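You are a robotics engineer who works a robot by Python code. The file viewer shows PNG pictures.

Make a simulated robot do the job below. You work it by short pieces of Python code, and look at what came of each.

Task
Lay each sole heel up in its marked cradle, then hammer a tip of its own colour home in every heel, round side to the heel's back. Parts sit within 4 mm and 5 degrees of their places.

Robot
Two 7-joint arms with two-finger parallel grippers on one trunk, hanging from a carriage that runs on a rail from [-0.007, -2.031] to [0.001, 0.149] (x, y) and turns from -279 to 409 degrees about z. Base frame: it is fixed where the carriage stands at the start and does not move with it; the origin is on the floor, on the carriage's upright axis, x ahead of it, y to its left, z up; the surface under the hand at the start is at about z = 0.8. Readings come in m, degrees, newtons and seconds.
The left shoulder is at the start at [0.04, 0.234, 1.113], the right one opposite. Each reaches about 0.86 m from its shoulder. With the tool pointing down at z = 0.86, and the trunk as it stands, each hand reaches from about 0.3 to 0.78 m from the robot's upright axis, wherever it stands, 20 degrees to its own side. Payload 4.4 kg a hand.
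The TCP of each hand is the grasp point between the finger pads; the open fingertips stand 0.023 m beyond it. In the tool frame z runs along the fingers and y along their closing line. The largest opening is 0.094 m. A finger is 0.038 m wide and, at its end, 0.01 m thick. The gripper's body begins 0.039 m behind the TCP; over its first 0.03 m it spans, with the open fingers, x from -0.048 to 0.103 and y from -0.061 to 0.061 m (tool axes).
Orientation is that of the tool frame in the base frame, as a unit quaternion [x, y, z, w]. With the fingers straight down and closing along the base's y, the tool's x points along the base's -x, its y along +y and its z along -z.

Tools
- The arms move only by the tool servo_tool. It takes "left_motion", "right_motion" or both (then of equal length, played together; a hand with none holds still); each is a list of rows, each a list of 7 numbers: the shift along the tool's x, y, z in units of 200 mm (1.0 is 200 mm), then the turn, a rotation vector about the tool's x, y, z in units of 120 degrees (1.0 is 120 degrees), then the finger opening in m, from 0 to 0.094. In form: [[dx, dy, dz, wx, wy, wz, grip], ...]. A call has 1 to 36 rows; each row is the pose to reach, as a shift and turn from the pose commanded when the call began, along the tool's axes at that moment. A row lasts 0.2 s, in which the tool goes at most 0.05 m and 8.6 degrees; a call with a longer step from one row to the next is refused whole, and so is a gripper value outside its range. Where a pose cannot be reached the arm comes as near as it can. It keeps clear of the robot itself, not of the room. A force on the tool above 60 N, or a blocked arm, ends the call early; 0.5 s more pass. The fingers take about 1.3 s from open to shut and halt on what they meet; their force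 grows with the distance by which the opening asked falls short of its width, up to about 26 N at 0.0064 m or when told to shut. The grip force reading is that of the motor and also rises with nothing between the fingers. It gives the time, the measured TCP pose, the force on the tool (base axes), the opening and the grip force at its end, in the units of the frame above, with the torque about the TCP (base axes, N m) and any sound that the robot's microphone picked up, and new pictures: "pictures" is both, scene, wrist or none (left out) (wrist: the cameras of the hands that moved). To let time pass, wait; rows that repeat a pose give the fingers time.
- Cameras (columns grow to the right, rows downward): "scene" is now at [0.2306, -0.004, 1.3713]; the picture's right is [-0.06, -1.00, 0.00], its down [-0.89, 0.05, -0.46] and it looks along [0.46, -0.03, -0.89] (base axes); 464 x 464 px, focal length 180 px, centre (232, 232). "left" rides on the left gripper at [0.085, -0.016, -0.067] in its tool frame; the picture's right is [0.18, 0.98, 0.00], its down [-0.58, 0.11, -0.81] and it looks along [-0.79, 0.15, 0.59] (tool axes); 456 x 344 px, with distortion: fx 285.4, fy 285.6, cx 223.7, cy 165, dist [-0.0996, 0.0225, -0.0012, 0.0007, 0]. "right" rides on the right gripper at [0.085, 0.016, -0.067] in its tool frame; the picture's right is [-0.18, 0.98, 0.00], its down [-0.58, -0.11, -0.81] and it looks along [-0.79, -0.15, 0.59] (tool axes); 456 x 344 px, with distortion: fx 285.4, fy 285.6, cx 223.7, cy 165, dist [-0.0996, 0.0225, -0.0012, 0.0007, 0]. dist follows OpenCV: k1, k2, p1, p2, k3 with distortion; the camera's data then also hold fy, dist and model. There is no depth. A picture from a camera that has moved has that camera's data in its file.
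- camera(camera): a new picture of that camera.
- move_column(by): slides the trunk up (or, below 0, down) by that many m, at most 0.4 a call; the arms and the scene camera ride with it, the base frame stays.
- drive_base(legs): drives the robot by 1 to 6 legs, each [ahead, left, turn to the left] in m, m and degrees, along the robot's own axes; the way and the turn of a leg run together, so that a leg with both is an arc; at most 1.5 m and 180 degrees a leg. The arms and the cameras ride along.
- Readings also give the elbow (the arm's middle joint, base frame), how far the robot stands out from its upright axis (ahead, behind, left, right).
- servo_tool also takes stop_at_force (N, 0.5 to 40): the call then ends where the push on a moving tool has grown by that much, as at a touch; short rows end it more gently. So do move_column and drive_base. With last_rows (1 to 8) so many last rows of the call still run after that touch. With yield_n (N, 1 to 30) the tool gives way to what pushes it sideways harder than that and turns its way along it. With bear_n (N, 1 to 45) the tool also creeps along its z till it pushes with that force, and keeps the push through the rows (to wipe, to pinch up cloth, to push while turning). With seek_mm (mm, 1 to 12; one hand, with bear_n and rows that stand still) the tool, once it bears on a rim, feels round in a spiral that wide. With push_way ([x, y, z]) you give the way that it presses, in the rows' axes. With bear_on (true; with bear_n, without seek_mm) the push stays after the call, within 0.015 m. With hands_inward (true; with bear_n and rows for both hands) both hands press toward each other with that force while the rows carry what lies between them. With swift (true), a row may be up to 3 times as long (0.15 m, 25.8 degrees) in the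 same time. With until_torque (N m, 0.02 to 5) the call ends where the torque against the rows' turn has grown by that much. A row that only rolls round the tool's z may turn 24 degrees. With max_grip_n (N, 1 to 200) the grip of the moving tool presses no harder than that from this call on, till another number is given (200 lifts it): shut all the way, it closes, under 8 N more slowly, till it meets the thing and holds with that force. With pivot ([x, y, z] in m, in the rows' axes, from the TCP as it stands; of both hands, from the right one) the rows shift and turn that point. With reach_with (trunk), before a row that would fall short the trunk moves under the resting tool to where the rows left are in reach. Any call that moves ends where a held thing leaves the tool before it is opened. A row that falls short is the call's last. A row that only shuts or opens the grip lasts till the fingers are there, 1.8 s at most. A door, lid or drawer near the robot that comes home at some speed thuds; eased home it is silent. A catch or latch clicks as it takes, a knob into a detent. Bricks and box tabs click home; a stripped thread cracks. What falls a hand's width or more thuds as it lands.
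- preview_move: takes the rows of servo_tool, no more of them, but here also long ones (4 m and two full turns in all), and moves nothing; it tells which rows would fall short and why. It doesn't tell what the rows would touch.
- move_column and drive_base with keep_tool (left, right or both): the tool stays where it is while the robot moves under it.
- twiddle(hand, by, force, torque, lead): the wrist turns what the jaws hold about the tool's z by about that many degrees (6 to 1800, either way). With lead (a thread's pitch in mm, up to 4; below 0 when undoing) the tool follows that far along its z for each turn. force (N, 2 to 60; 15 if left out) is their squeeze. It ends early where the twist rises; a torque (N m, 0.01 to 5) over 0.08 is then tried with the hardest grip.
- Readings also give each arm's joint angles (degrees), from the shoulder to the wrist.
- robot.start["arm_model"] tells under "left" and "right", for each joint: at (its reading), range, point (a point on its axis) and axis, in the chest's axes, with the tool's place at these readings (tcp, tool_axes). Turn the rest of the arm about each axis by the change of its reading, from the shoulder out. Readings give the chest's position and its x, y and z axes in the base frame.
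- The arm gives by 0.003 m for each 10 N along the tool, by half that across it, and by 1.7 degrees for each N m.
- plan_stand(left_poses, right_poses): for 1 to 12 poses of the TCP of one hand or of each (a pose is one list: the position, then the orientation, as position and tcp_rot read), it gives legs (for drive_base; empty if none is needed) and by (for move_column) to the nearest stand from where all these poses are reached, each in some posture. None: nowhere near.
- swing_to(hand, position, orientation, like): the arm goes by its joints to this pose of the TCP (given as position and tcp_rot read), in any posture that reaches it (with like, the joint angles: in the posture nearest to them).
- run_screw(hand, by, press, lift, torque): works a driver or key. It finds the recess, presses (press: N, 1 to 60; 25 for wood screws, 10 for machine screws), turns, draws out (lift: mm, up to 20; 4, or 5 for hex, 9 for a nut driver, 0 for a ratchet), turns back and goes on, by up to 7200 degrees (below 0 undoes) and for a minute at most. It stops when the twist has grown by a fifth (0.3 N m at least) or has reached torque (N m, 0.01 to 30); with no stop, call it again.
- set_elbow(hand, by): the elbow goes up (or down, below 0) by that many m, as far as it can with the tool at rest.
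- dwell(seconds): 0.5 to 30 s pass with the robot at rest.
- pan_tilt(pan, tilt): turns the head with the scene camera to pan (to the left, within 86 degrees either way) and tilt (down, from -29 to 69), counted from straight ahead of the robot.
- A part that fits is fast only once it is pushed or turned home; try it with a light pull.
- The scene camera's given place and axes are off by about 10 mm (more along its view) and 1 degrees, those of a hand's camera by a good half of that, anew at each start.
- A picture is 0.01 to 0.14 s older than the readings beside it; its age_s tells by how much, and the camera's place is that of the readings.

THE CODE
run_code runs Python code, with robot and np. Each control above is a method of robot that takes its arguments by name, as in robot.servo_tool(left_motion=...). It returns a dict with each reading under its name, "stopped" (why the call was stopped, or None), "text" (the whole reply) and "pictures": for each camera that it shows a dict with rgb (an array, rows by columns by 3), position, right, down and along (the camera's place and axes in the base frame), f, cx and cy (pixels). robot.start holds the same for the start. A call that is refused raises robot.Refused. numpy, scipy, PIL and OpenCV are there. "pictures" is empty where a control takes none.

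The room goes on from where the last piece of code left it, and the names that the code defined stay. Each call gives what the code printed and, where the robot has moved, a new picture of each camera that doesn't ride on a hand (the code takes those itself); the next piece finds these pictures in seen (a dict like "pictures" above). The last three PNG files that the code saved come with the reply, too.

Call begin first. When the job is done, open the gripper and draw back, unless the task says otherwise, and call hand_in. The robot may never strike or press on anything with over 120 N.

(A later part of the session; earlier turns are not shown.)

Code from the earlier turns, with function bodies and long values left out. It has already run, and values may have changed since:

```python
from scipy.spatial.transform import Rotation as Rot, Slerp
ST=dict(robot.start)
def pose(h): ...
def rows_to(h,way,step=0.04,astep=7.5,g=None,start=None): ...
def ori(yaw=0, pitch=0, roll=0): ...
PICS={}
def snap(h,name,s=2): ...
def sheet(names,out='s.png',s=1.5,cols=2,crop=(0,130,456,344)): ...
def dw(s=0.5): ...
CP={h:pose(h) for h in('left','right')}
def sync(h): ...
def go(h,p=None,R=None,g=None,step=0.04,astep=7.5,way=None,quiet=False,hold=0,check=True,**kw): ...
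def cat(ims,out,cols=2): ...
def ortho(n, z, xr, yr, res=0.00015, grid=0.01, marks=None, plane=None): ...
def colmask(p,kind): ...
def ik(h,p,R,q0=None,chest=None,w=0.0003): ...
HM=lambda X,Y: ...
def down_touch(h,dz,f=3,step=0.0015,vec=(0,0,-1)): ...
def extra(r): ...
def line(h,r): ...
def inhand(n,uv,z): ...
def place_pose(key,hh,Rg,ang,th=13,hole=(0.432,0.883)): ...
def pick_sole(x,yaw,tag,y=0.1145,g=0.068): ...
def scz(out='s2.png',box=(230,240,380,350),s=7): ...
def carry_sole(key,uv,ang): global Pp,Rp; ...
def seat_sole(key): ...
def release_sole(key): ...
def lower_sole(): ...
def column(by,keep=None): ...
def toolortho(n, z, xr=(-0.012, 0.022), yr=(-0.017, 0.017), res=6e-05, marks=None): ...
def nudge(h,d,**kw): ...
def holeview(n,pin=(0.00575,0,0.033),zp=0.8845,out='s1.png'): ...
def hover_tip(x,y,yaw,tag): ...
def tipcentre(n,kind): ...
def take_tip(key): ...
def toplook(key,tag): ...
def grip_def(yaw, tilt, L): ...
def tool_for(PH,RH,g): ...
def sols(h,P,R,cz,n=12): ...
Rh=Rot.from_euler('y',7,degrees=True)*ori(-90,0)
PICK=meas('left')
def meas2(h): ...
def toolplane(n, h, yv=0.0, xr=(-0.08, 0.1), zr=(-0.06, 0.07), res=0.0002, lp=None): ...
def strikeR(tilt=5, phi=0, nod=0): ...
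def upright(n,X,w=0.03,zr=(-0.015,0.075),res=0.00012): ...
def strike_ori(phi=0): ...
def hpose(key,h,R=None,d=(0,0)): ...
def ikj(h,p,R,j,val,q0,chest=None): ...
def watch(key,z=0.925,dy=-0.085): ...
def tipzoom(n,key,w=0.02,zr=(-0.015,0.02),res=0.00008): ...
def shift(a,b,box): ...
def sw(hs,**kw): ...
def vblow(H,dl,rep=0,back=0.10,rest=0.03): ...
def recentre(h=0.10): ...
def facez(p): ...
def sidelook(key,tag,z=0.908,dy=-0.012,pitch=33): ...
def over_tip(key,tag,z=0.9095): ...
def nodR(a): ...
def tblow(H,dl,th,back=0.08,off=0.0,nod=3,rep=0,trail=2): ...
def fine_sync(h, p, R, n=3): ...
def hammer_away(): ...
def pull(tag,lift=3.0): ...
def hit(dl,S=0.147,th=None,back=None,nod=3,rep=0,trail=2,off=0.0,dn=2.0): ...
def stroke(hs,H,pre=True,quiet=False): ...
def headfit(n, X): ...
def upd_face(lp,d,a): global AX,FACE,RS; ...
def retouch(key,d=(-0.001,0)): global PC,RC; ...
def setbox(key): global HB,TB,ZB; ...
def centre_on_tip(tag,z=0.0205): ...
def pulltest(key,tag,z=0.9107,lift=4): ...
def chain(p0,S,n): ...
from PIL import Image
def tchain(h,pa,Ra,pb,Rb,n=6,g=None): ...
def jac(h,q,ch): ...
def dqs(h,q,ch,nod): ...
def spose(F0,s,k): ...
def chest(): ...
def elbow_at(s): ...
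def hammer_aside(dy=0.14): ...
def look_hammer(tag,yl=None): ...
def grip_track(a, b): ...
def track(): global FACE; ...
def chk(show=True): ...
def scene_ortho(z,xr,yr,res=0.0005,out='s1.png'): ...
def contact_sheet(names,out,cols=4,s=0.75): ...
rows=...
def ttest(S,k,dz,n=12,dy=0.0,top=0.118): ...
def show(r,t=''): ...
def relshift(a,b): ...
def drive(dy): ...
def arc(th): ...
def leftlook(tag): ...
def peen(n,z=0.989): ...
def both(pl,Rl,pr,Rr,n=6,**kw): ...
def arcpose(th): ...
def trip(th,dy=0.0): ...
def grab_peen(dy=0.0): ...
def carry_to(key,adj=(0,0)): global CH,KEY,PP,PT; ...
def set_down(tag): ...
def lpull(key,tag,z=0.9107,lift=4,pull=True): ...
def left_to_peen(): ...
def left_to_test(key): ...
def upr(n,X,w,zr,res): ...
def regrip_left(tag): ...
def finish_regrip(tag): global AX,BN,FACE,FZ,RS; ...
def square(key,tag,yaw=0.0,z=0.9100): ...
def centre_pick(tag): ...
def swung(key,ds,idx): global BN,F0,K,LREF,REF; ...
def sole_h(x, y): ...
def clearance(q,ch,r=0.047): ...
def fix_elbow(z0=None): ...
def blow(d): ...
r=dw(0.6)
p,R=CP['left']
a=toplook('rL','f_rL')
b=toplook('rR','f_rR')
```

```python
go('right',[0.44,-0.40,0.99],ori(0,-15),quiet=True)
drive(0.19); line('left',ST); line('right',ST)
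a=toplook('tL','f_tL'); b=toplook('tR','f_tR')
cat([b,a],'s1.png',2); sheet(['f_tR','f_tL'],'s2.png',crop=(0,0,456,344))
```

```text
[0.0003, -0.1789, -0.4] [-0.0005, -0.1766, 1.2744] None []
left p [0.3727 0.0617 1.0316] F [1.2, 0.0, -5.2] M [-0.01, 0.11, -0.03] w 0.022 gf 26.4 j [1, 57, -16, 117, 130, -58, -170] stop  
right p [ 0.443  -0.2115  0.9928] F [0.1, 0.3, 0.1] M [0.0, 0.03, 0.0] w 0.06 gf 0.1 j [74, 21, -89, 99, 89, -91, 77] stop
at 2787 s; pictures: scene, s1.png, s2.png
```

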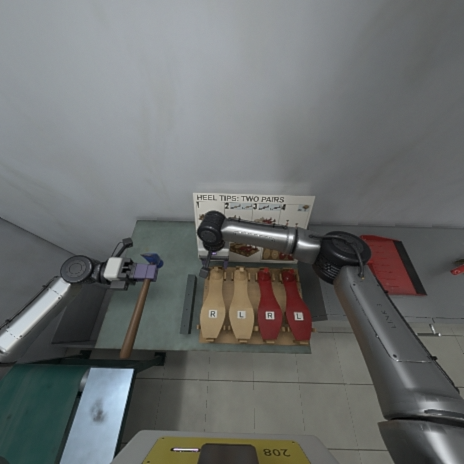

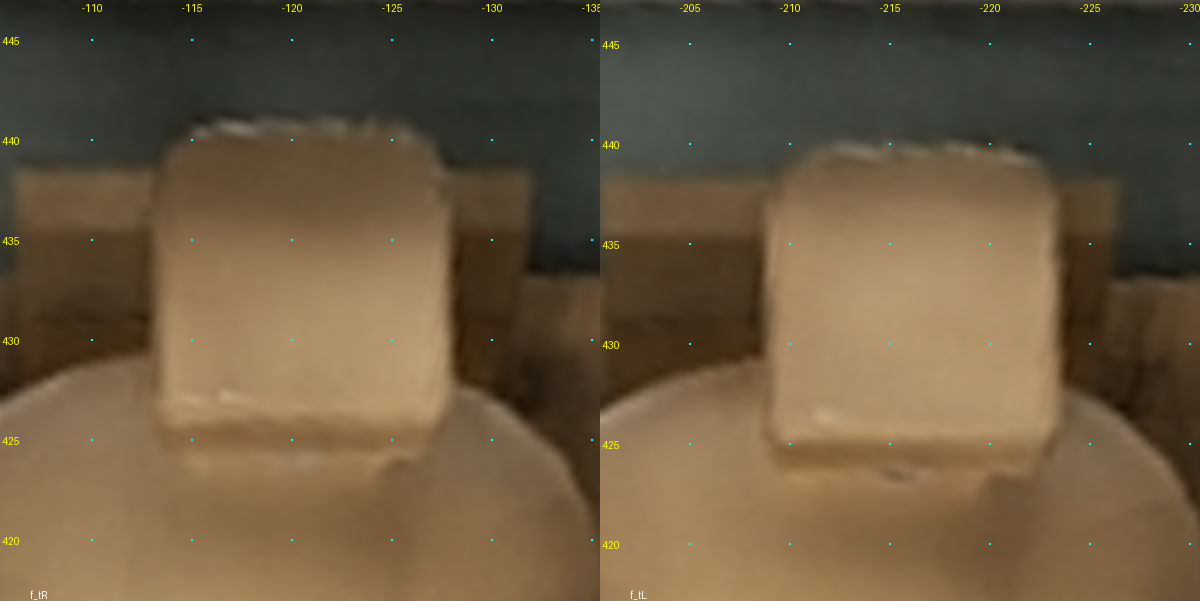

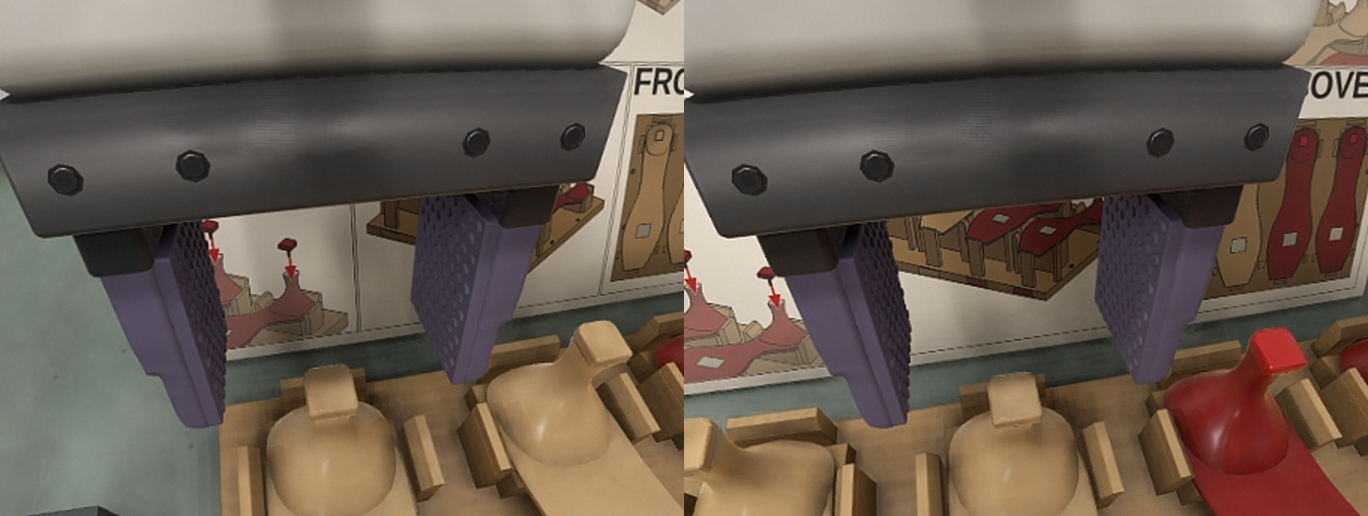

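```python
go('right',[0.43,-0.16,0.99],None,g=0.094,quiet=True)
go('right',[0.42,-0.16,0.99],ori(90,33),quiet=True)
SV={}
SV['tR']=sidelook('tR','fs_tR',z=0.912); SV['tL']=sidelook('tL','fs_tL',z=0.912)
cat([SV['tR'],SV['tL']],'s1.png',2); sheet(['fs_tR','fs_tL'],'s2.png',crop=(0,0,456,344))
```

```text
fs_tR view dir [0.17   0.9855 0.    ] height 0.04052962470198007 dist 0.11717121533509224
fs_tL view dir [0.1755 0.9845 0.    ] height 0.041735984286541794 dist 0.11719357590976424
at 2803 s; pictures: scene, s1.png, s2.png
```

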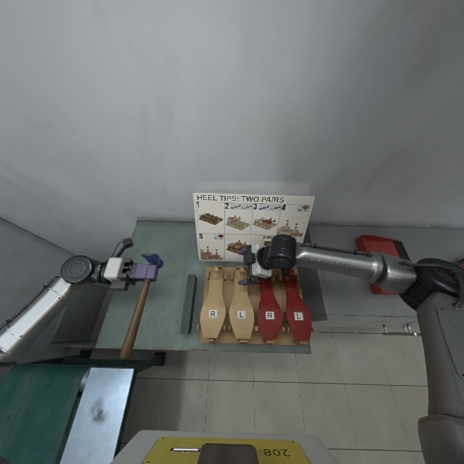

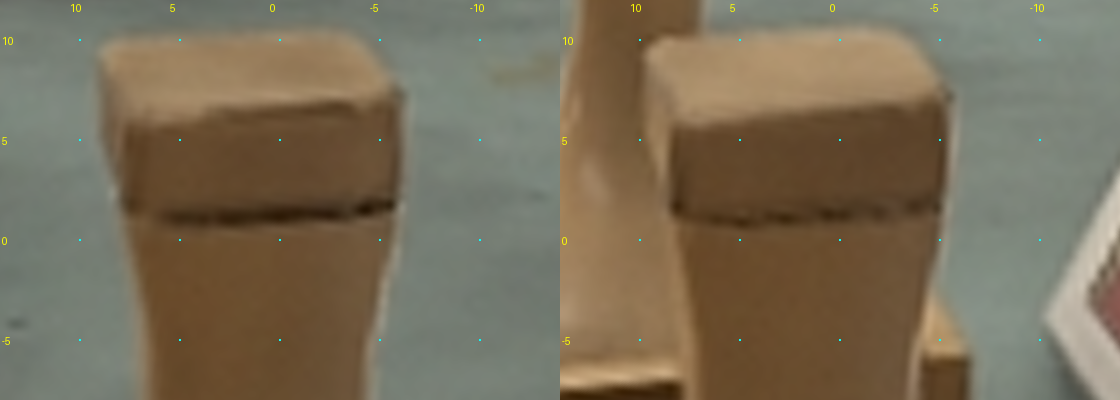

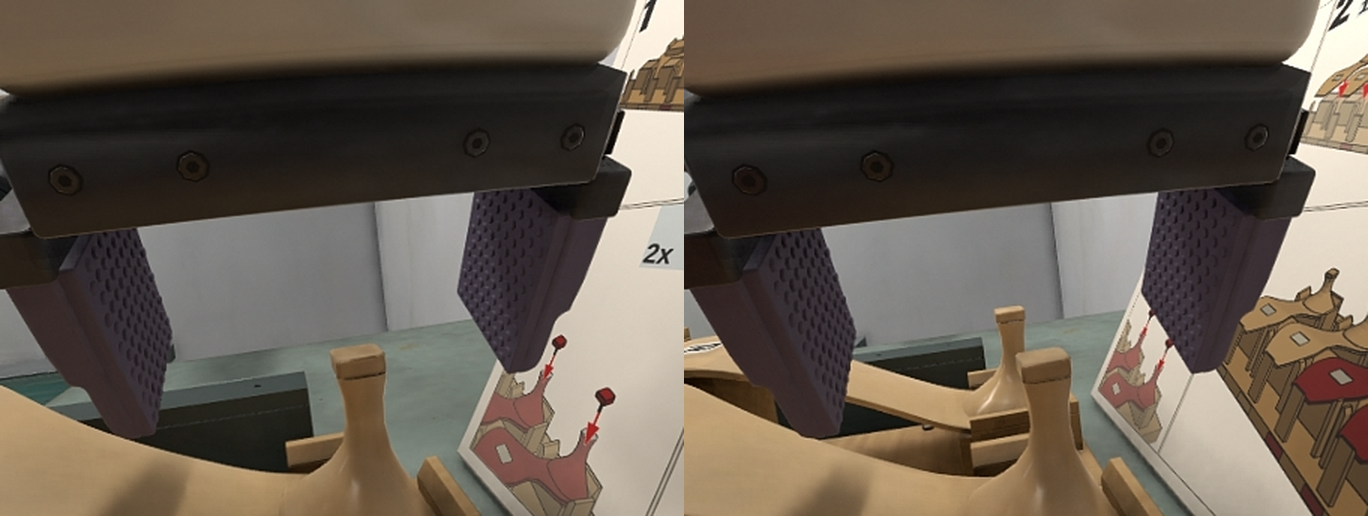

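```python
SV['rR']=sidelook('rR','fs_rR',z=0.912); SV['rL']=sidelook('rL','fs_rL',z=0.92)
cat([SV['rR'],SV['rL']],'s1.png',2); sheet(['fs_rR','fs_rL'],'s2.png',crop=(0,0,456,344))
```

```text
fs_rR view dir [0.1843 0.9829 0.    ] height 0.04045578471361744 dist 0.11669828758811226
fs_rL view dir [0.1478 0.989  0.    ] height 0.04898305503200007 dist 0.11791118531177223
at 2814 s; pictures: scene, s1.png, s2.png
```

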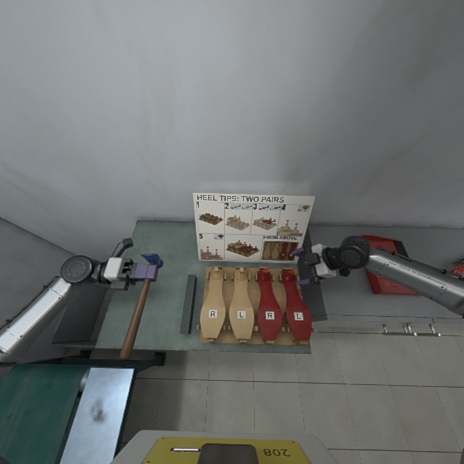

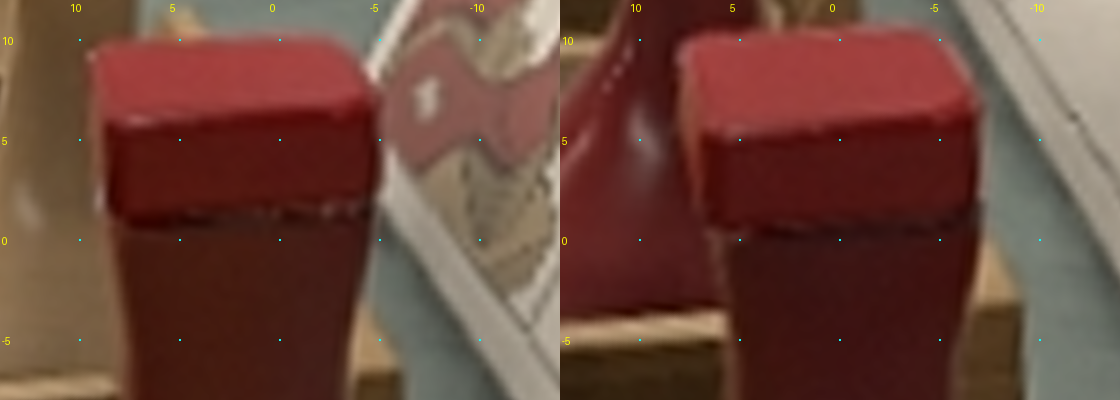

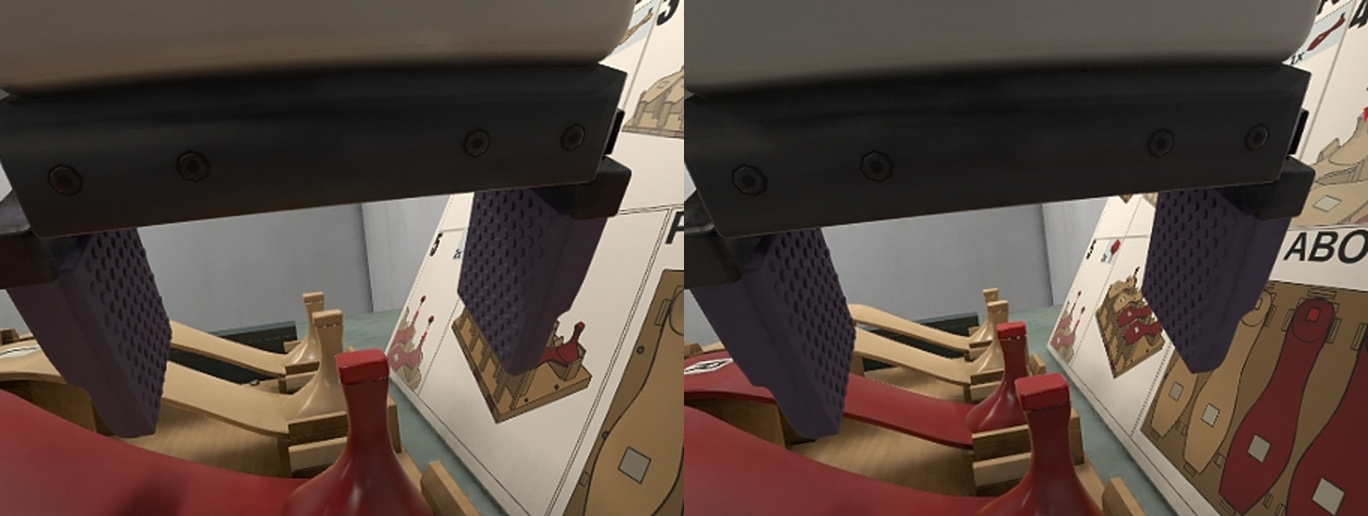

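```python
go('right',[0.40,-0.44,1.03],ori(60,15),g=0.06,quiet=True); go('right',[0.33,-0.46,1.05],ori(0,0),quiet=True)
drive(0.179); line('left',ST)
p0=dict(robot.start['pictures']['scene'])
for k in('position','right','down','along'): p0[k]=np.array(p0[k])
a=ortho(p0,0.812,(0.10,0.55),(-0.08,0.40),0.0008,0.05)
b=scene_ortho(0.812,(0.10,0.55),(-0.08,0.40),0.0008,'s3.png')
cat([a,b],'s1.png',2); print(PICK,Rh.as_matrix().round(2)); print(ST['chest position'],robot.start['chest position'])
```

```text
[-0.0007, -0.0024, 0.1] [-0.0003, -0.0027, 1.2752] None []
left p [0.3714 0.2367 1.0316] F [0.4, 0.0, -4.6] M [0.03, 0.14, 0.02] w 0.022 gf 26.2 j [1, 57, -16, 117, 130, -58, -170] stop  
(array([0.2375, 0.2064, 0.8275]), Rotation.from_matrix(array([[-0.0018,  0.9924, -0.1229],
                            [ 1.    ,  0.0011, -0.0052],
                            [-0.005 , -0.1229, -0.9924]]))) [[-0.    0.99 -0.12]
 [ 1.    0.    0.  ]
 [ 0.   -0.12 -0.99]]
[-0.0003, -0.0025, 1.2752] [-0.0003, 0.0006, 1.1139]
at 2821 s; pictures: scene, s3.png, s1.png
```

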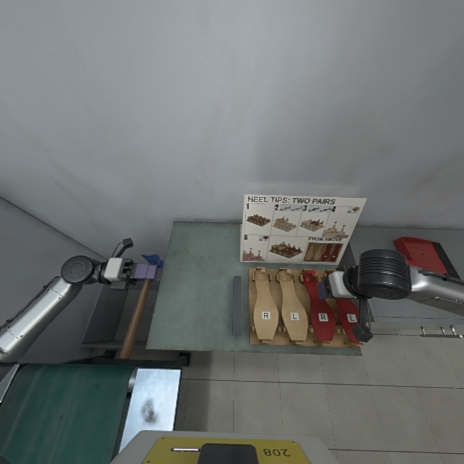

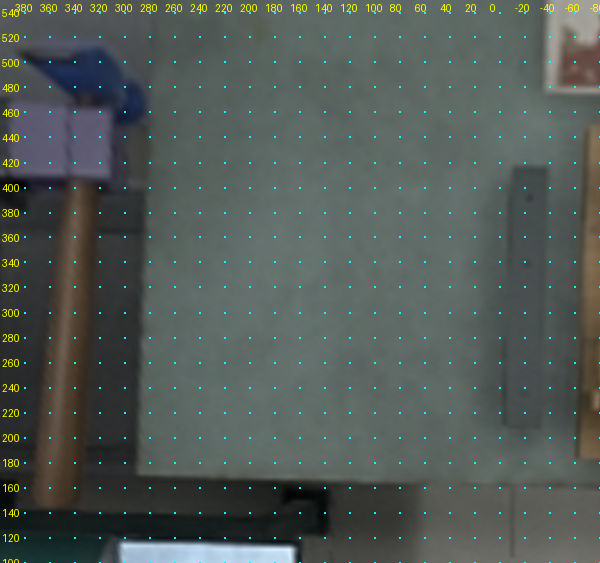

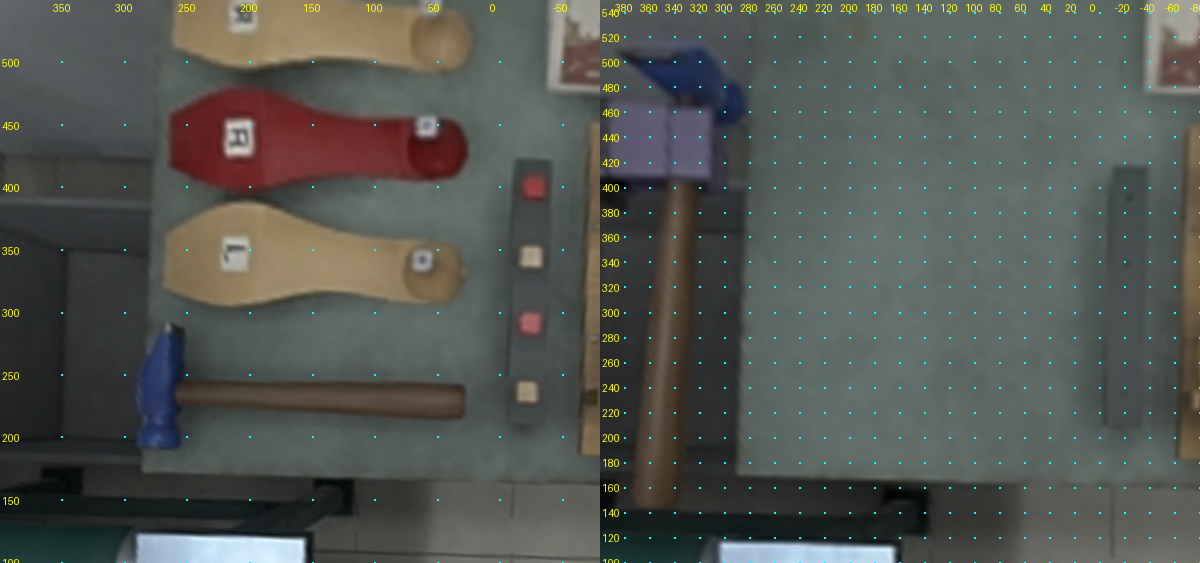

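```python
p,R=CP['left']; R0=R
snap('left','lay0')
Rm=Rot.from_euler('x',40,degrees=True)*R0
go('left',[0.37,0.19,0.99],Rm,step=0.015,astep=4,quiet=True); r=dw(0.6); line('left',r); snap('left','lay1')
print(Rm.as_matrix().round(2))
sheet(['lay0','lay1'],'s2.png',crop=(0,0,456,344))
```

```text
left p [0.368  0.1899 0.9909] F [-0.2, 0.2, -5.1] M [0.11, 0.05, -0.01] w 0.022 gf 25.4 j [21, 56, -37, 128, 80, -68, -129] stop  
[[ 1.    0.    0.03]
 [ 0.02 -0.78 -0.63]
 [ 0.02  0.63 -0.78]]
at 2824 s; pictures: scene, s2.png
```

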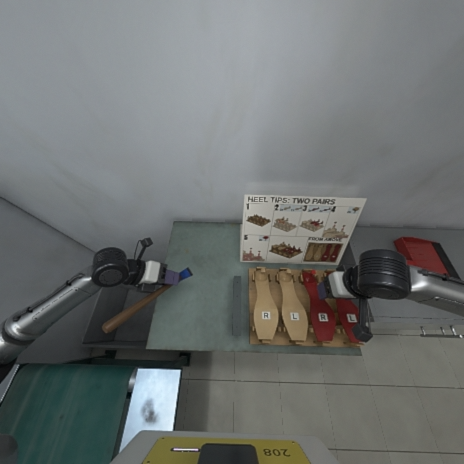

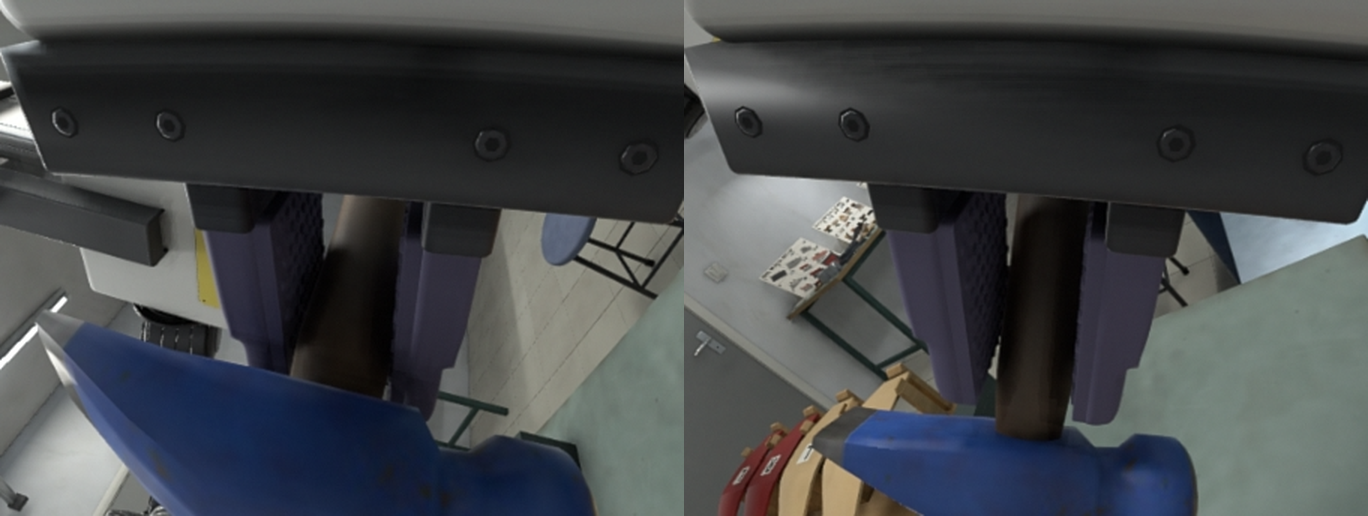

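```python
go('left',[0.36,0.18,0.96],ori(180,0),step=0.015,astep=4,quiet=True); r=dw(0.4); line('left',r); snap('left','lay2')
rows=rows_to('left',[([0.32,0.19,0.95],ori(225,0)),([0.27,0.205,0.93],Rot.from_euler('y',4,degrees=True)*ori(270,0))],0.015,4,start=CP['left'])
print(len(rows),robot.preview_move(left_motion=rows)['text'])
sheet(['lay1','lay2'],'s2.png',crop=(0,0,456,344))
```

```text
Traceback (most recent call last):
  File "code229", line 1, in <module>
    go('left',[0.36,0.18,0.96],ori(180,0),step=0.015,astep=4,quiet=True); r=dw(0.4); line('left',r); snap('left','lay2')
                                                                            ~~^^^^^
  File "code9", line 2, in dw
    def dw(s=0.5): return upd(robot.dwell(seconds=s))
                              ~~~~~~~~~~~^^^^^^^^^^^
Refused: 0.4 is not a number from 0.5 to 30
at 2826 s; pictures: scene
```

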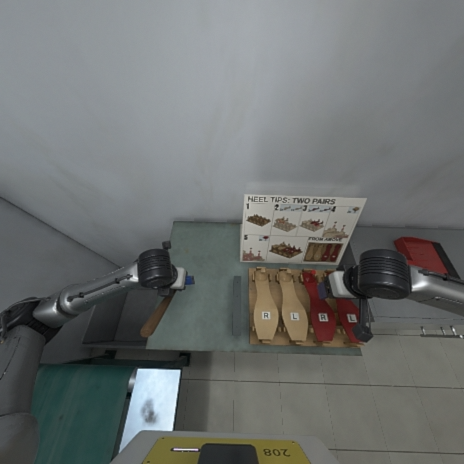

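```python
r=dw(0.5); line('left',r); snap('left','lay2')
rows=rows_to('left',[([0.32,0.19,0.95],ori(225,0)),([0.27,0.205,0.93],Rot.from_euler('y',4,degrees=True)*ori(270,0))],0.015,4,start=CP['left'])
print(len(rows),robot.preview_move(left_motion=rows)['text'])
print([ (j['range']) for j in robot.start['arm_model']['left']['joints']] if 'joints' in robot.start['arm_model']['left'] else robot.start['arm_model']['left'])
sheet(['lay1','lay2'],'s2.png',crop=(0,0,456,344))
```

```text
left p [0.3596 0.1777 0.9601] F [-0.4, -0.1, -4.0] M [0.0, 0.03, -0.01] w 0.022 gf 25.5 j [38, 44, -59, 130, 57, -104, -109] stop  
24 every row is in reach
{'at': [85.14, 43.25, -61.72, 96.62, 89.19, -115.17, 52.31], 'range': [[-66.0, 170.0], [-23.0, 147.0], [-147.0, 147.0], [2.0, 144.0], [-164.0, 164.0], [-115.0, 115.0], [-172.0, 172.0]], 'point': [[0.04, 0.1614, 0.0], [0.04, 0.2343, 0.0], [0.1215, 0.3113, -0.0069], [0.3319, 0.4709, -0.0099], [0.4144, 0.4153, 0.0339], [0.5368, 0.2567, 0.1281], [0.5368, 0.2567, 0.0731]], 'axis': [[0.0, -1.0, 0.0], [0.0848, 0.0, 0.9964], [-0.7258, -0.6852, 0.0617], [0.2488, -0.3451, -0.905], [-0.5534, 0.7162, -0.4252], [-0.7913, -0.6114, 0.0], [0.0001, 0.0, 1.0]], 'slides': [False, False, False, False, False, False, False], 'tcp': [0.5368, 0.2567, -0.0339], 'tool_axes': [[-1.0, 0.0, 0.0001], [0.0, 1.0, 0.0], [-0.0001, 0.0, -1.0]]}
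at 2827 s; pictures: scene, s2.png
```

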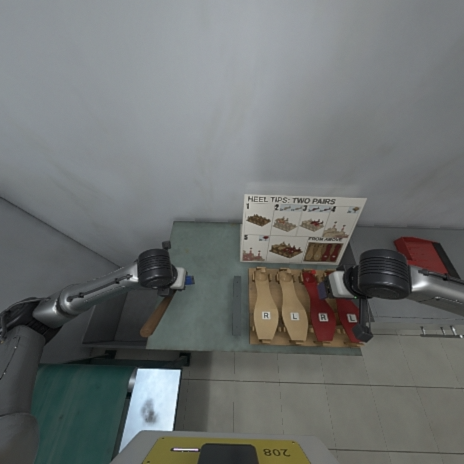

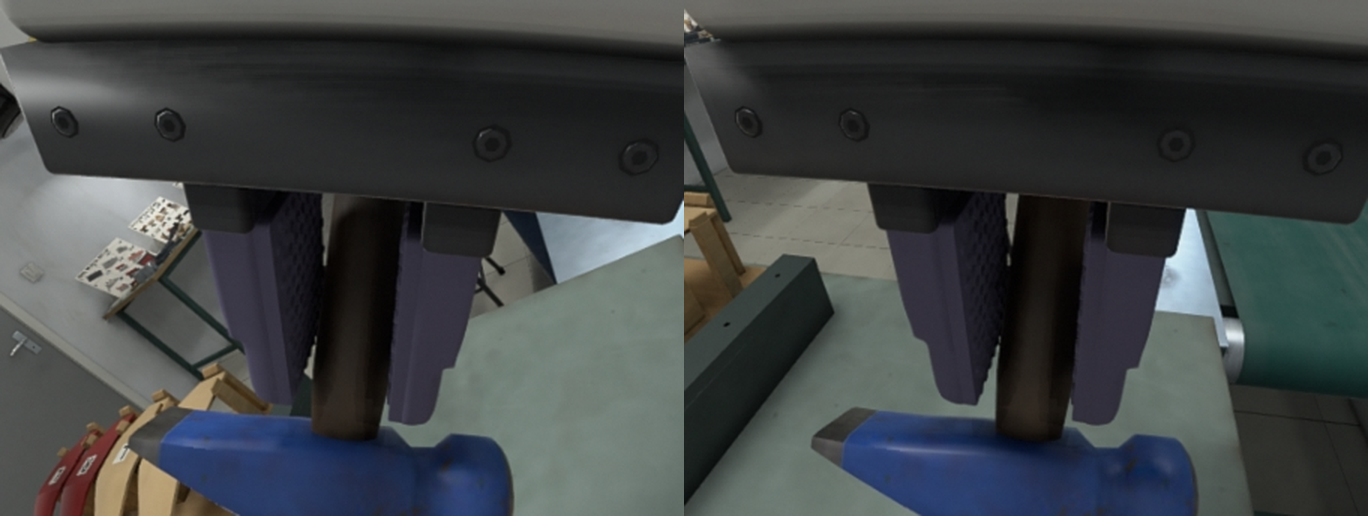

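```python
RL=Rot.from_euler('y',2,degrees=True)*ori(270,0)
go('left',way=[([0.32,0.19,0.95],ori(225,0)),([0.26,0.208,0.92],RL)],step=0.015,astep=4,quiet=True,stop_at_force=8); r=dw(0.5); line('left',r); snap('left','lay3')
print(r['left_elbow'])
sheet(['lay2','lay3'],'s2.png',crop=(0,0,456,344))
```

```text
left p [0.2589 0.2072 0.9204] F [-0.1, -0.3, -4.9] M [-0.05, 0.01, -0.03] w 0.022 gf 26.1 j [18, 51, -53, 141, 46, -102, -19] stop  
[0.1347, 0.5071, 1.035]
at 2833 s; pictures: scene, s2.png
```

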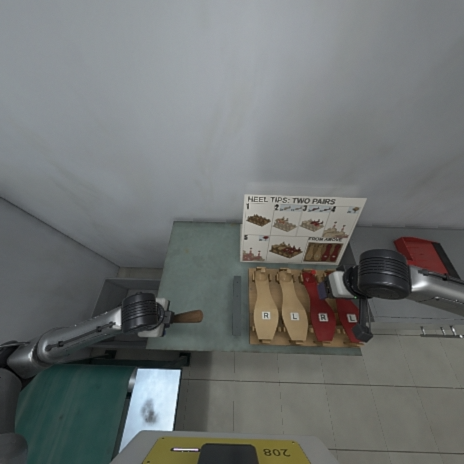

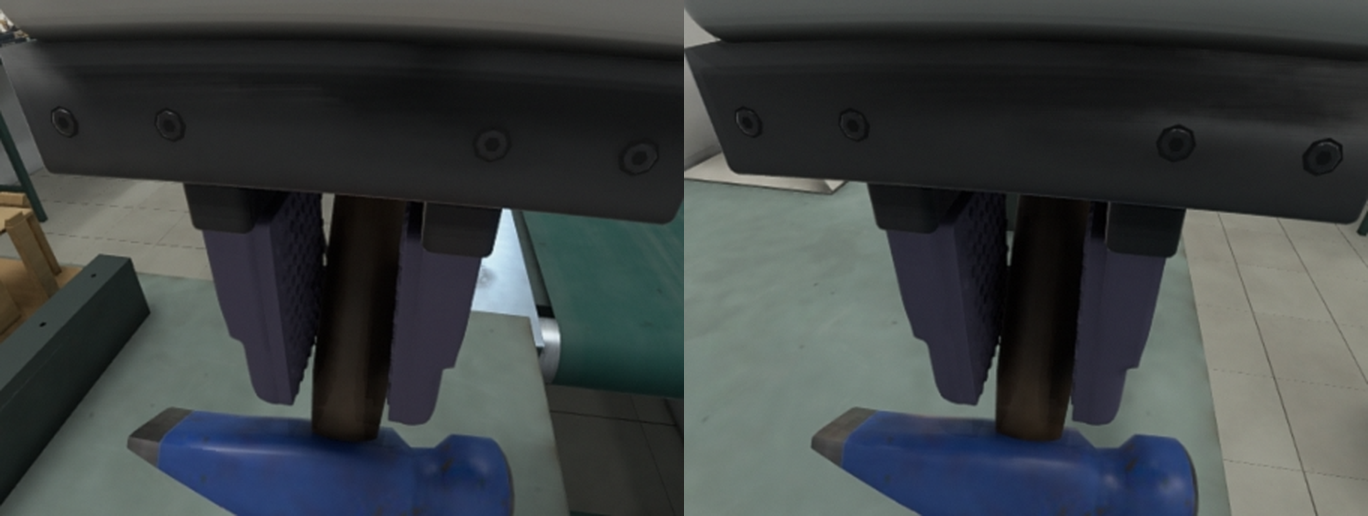

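```python
import cv2
def ray_(p,u,v):
    if 'dist' in p and p['dist'] is not None:
        Kc=np.array([[p['f'],0,p['cx']],[0,p.get('fy',p['f']),p['cy']],[0,0,1]]); xy=cv2.undistortPoints(np.array([[[u,v]]],float),Kc,np.array(p['dist'],float))[0,0]
    else: xy=np.array([(u-p['cx'])/p['f'],(v-p['cy'])/p['f']])
    return np.array(p['position']),np.array(p['right'])*xy[0]+np.array(p['down'])*xy[1]+np.array(p['along'])
tp,tR=pose('left')
def onplane(p,u,v):
    o,d=ray_(p,u,v); n=tR.apply([0,1,0]); t=((tp-o)@n)/(d@n); X=o+t*d; return X.round(4),tR.inv().apply(X-tp).round(4)
ps=robot.camera(camera='scene')['pictures']['scene']
Image.fromarray(ps['rgb']).crop((100,270,260,370)).resize((1280,800),Image.LANCZOS).save('s1.png')
print('tail',onplane(ps,202,316))
pl=PICS['lay3']
def un(a,b): return 455-a/1.5,343-b/1.5
for nm,(a,b) in dict(junction=(347,440),tipL=(275,404),tipR=(410,424),hmid=(358,300),htop=(366,200)).items(): print(nm,onplane(pl,*un(a,b)))
Image.fromarray(pl['rgb']).rotate(180).resize((1368,1032),Image.LANCZOS).save('s2.png')
```

```text
tail (array([0.2606, 0.0803, 0.9829]), array([-0.1272,  0.    , -0.062 ]))
junction (array([0.2569, 0.2153, 0.8594]), array([0.0083, 0.    , 0.061 ]))
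tipL (array([0.2598, 0.2634, 0.9441]), array([ 0.0561,  0.    , -0.024 ]))
tipR (array([0.2732, 0.5276, 1.3313]), array([ 0.3187,  0.    , -0.4124]))
hmid (array([0.2584, 0.198 , 0.9061]), array([-0.0092,  0.    ,  0.0144]))
htop (array([0.2593, 0.187 , 0.9334]), array([-0.0203, -0.    , -0.0129]))
at 2833 s; pictures: s1.png, s2.png
```

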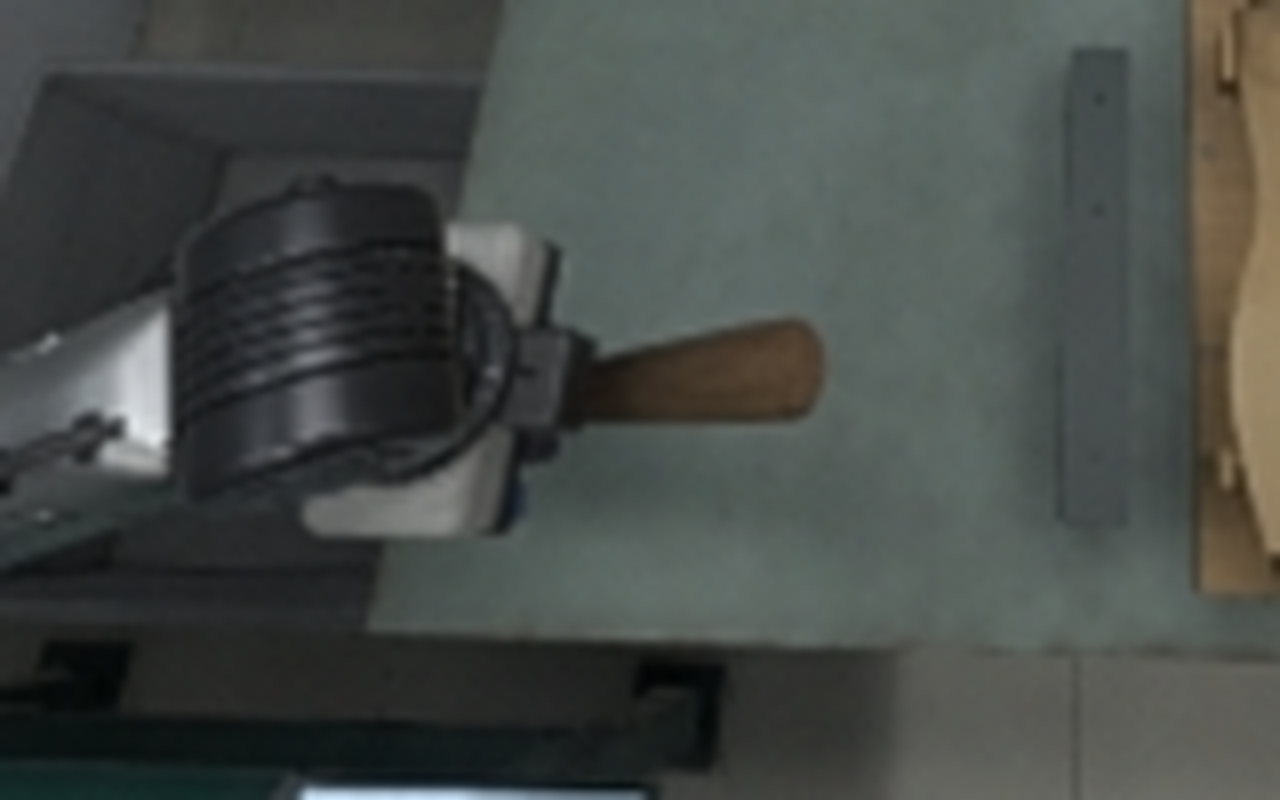

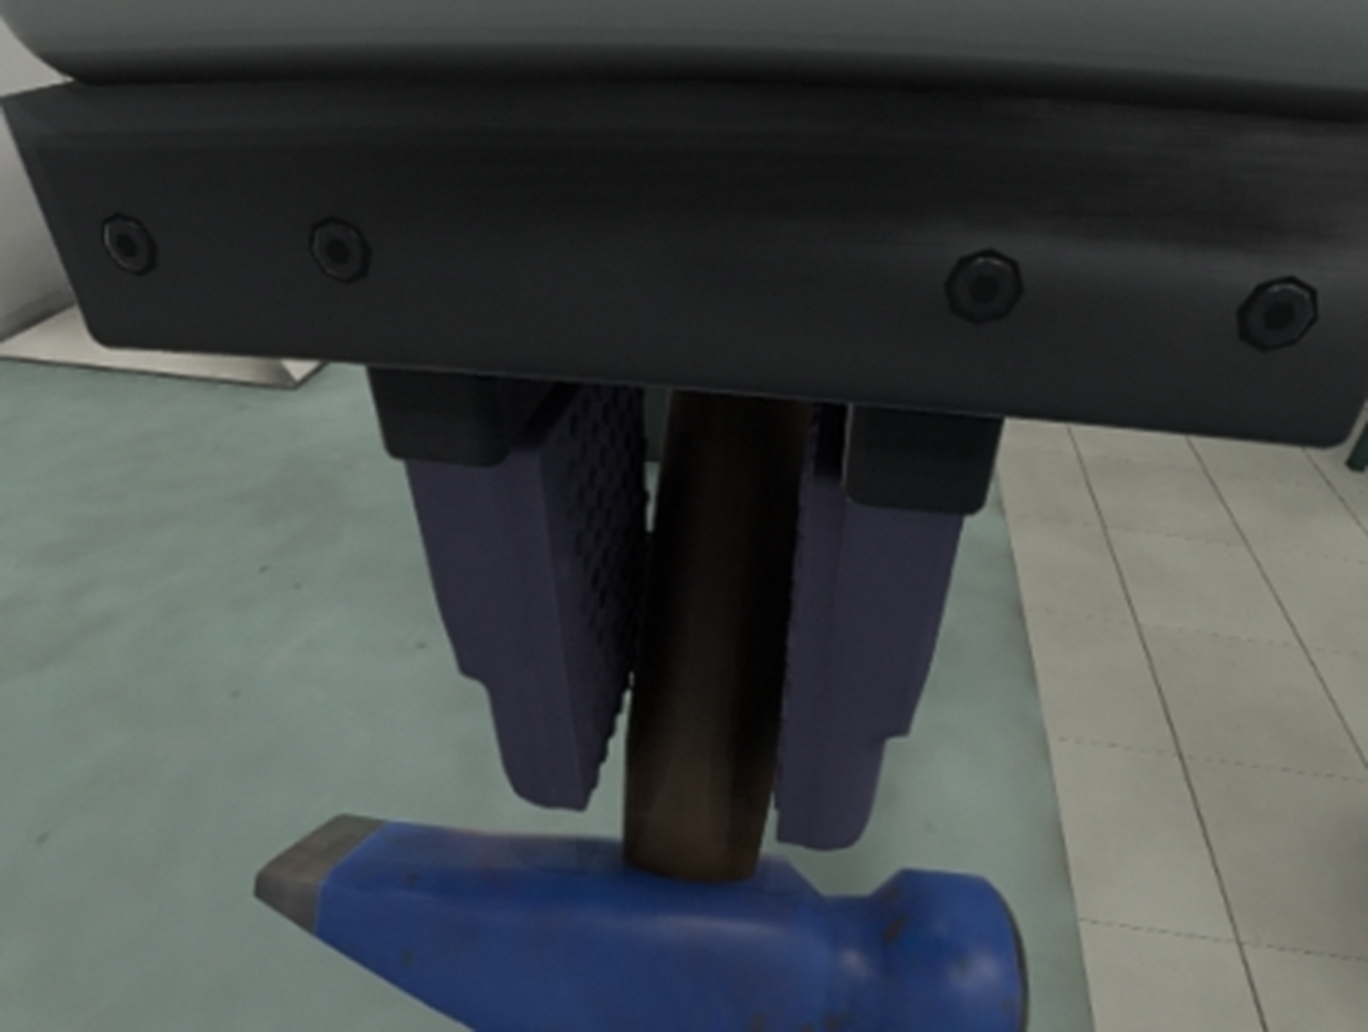

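```python
go('left',[0.252,0.234,0.885],RL,step=0.008,quiet=True,stop_at_force=4); r=dw(0.5); line('left',r); snap('left','lay4')
r=down_touch('left',0.035,f=2.0,step=0.002); r=dw(0.6); line('left',r); snap('left','lay5'); print(r['left_elbow'])
sheet(['lay4','lay5'],'s2.png',crop=(0,0,456,344))
```

```text
left p [0.2512 0.2321 0.8856] F [-0.8, 0.5, -4.3] M [-0.04, -0.01, -0.05] w 0.022 gf 26.4 j [13, 56, -54, 138, 42, -94, -23] stop  
left p [0.2518 0.2334 0.8702] F [0.1, 0.8, -3.5] M [-0.02, -0.05, -0.03] w 0.022 gf 26.2 j [12, 55, -55, 136, 41, -92, -24] stop stopped in row 10 (left hand): the force on the tool changed by as much as was asked; the  
left p [0.2518 0.2334 0.8702] F [-0.3, 0.5, -3.2] M [0.05, -0.01, 0.02] w 0.022 gf 26.2 j [12, 55, -55, 136, 41, -92, -24] stop  
[0.1072, 0.524, 1.0527]
at 2839 s; pictures: scene, s2.png
```

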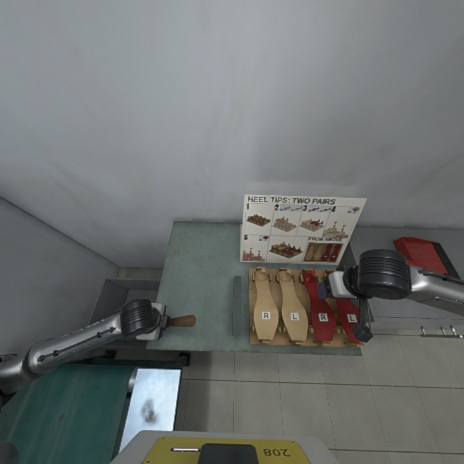

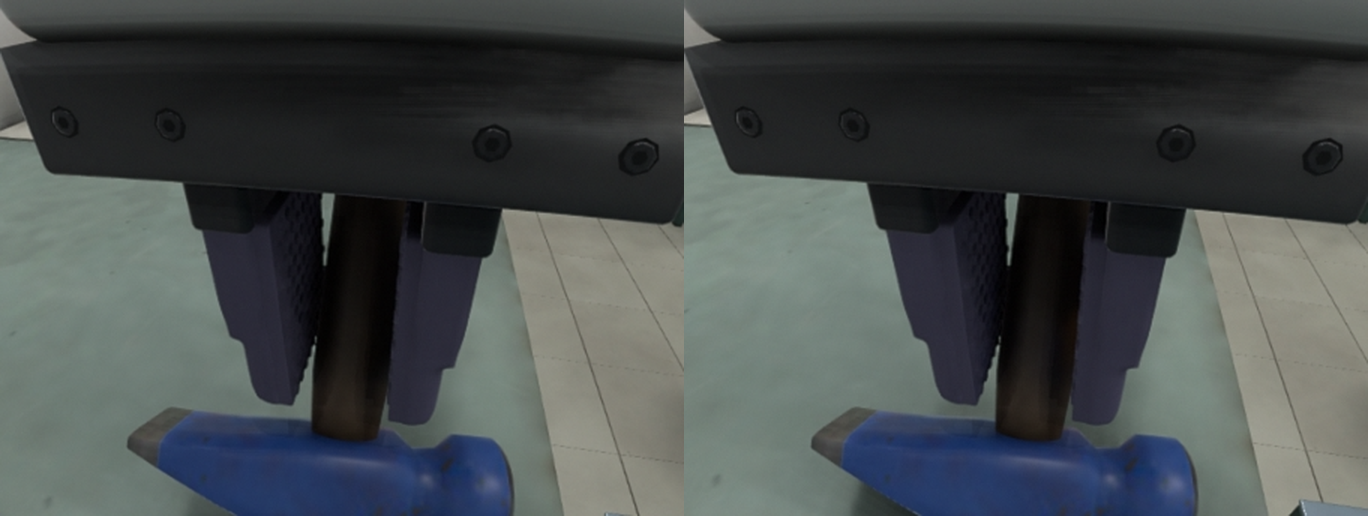

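```python
sync('left'); nudge('left',(0,0,3),step=0.002); go('left',[0.251,0.240,0.8735],RL,quiet=True,step=0.003); go('left',[0.251,0.240,0.869],RL,quiet=True,step=0.002)
A0=np.array([0.251,0.240,0.869]); rr=0.068
def arc_(ph): return A0+rr*np.array([0,-(np.cos(np.radians(ph))-np.cos(np.radians(58))),np.sin(np.radians(ph))-np.sin(np.radians(58))])
r=go('left',way=[(arc_(t),RL) for t in (52,46,40,34)],step=0.003,stop_at_force=12,quiet=True); r=dw(0.6); line('left',r); snap('left','lay6')
sheet(['lay5','lay6'],'s2.png',crop=(0,0,456,344))
```

```text
left p [0.2501 0.2188 0.8512] F [0.2, -0.2, -1.6] M [0.0, 0.03, 0.0] w 0.022 gf 25.8 j [12, 52, -57, 133, 38, -92, -24] stop
at 2845 s; pictures: scene, s2.png
```

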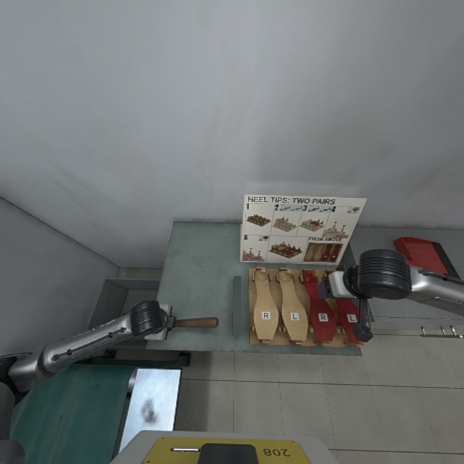

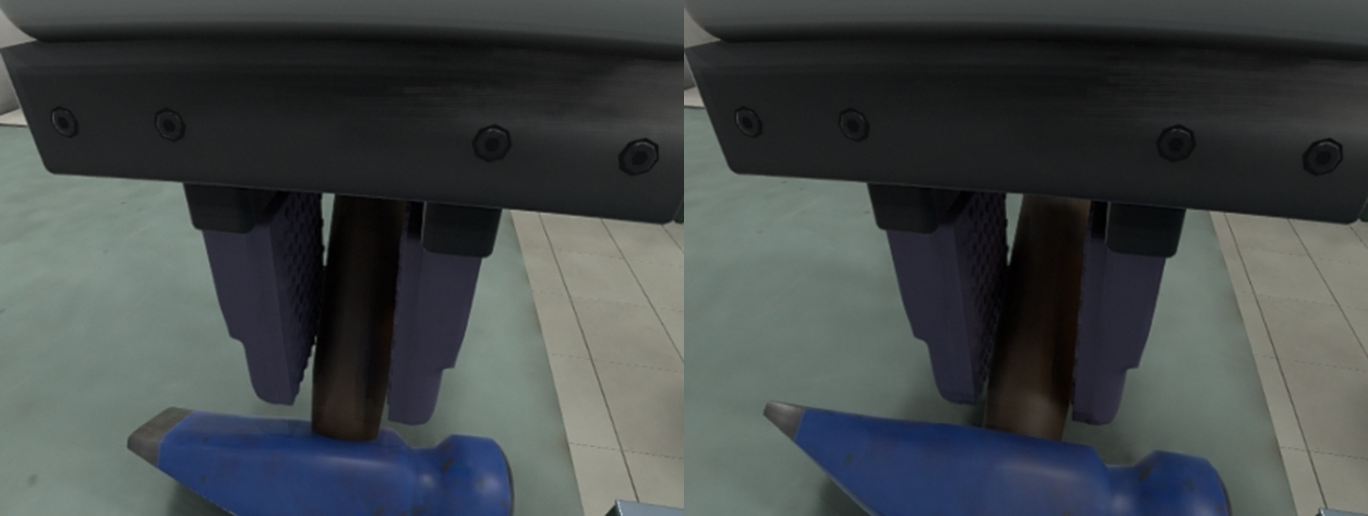

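```python
r=go('left',way=[(arc_(t),RL) for t in (28,22,17)],step=0.0025,stop_at_force=6,quiet=True); r=dw(0.6); line('left',r); snap('left','lay7')
print(arc_(17),arc_(12))
sheet(['lay6','lay7'],'s2.png',crop=(0,0,456,344)); scene_ortho(0.812,(0.15,0.35),(-0.06,0.32),0.0005,'s1.png')
```

```text
left p [0.2505 0.2186 0.8484] F [1.1, 0.1, -1.4] M [-0.02, 0.02, 0.01] w 0.022 gf 25.6 j [12, 52, -57, 132, 38, -92, -24] stop stopped in row 3 (left hand): the force on the tool changed by as much as was asked; the c 
left p [0.2504 0.2187 0.8484] F [-0.5, -1.6, -0.9] M [0.0, 0.13, 0.03] w 0.022 gf 25.6 j [12, 52, -57, 132, 38, -92, -24] stop  
[0.251  0.211  0.8312] [0.251  0.2095 0.8255]
at 2847 s; pictures: scene, s2.png, s1.png
```

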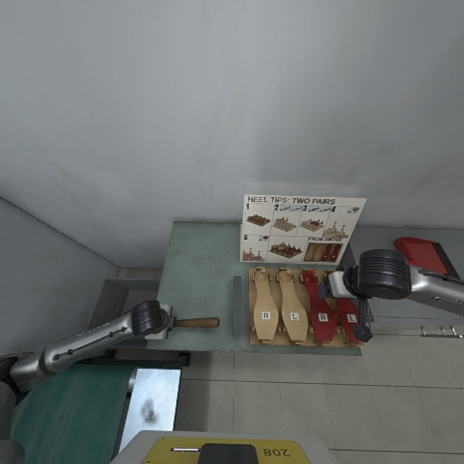

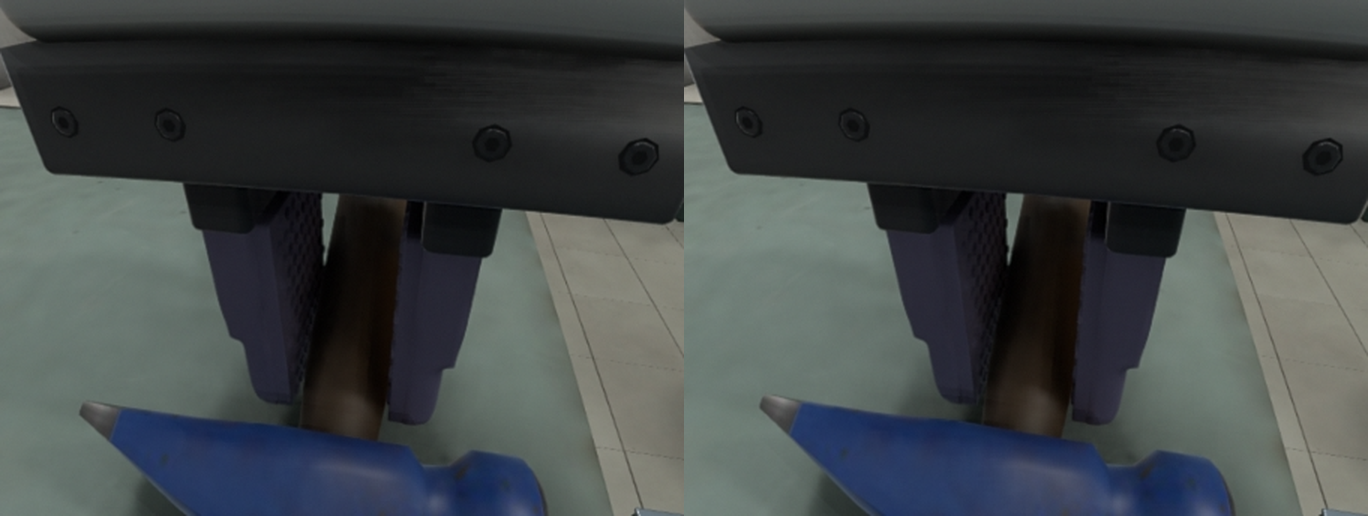

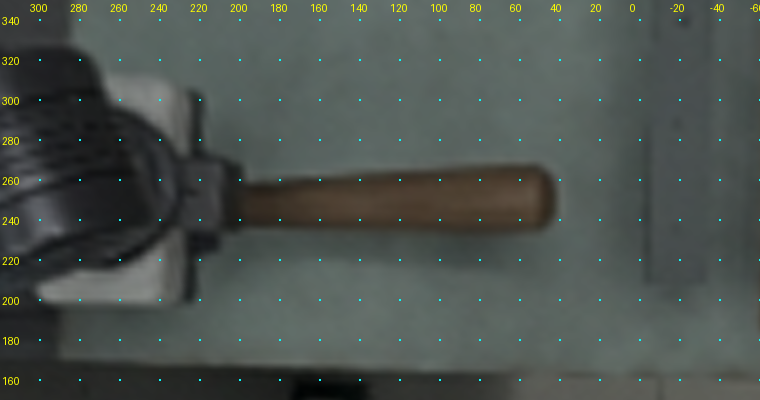

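```python
r=go('left',way=[(arc_(t),RL) for t in (28,22,17)],step=0.0015,stop_at_force=11,max_grip_n=16,quiet=True); r=dw(0.6); line('left',r); snap('left','lay8')
sheet(['lay7','lay8'],'s2.png',crop=(0,0,456,344)); scene_ortho(0.812,(0.15,0.35),(-0.06,0.32),0.0005,'s1.png')
```

```text
left p [0.2509 0.2121 0.8307] F [1.6, -0.4, -0.7] M [0.06, 0.13, -0.01] w 0.0224 gf 17.3 j [11, 50, -59, 130, 35, -90, -24] stop
at 2851 s; pictures: scene, s2.png, s1.png
```

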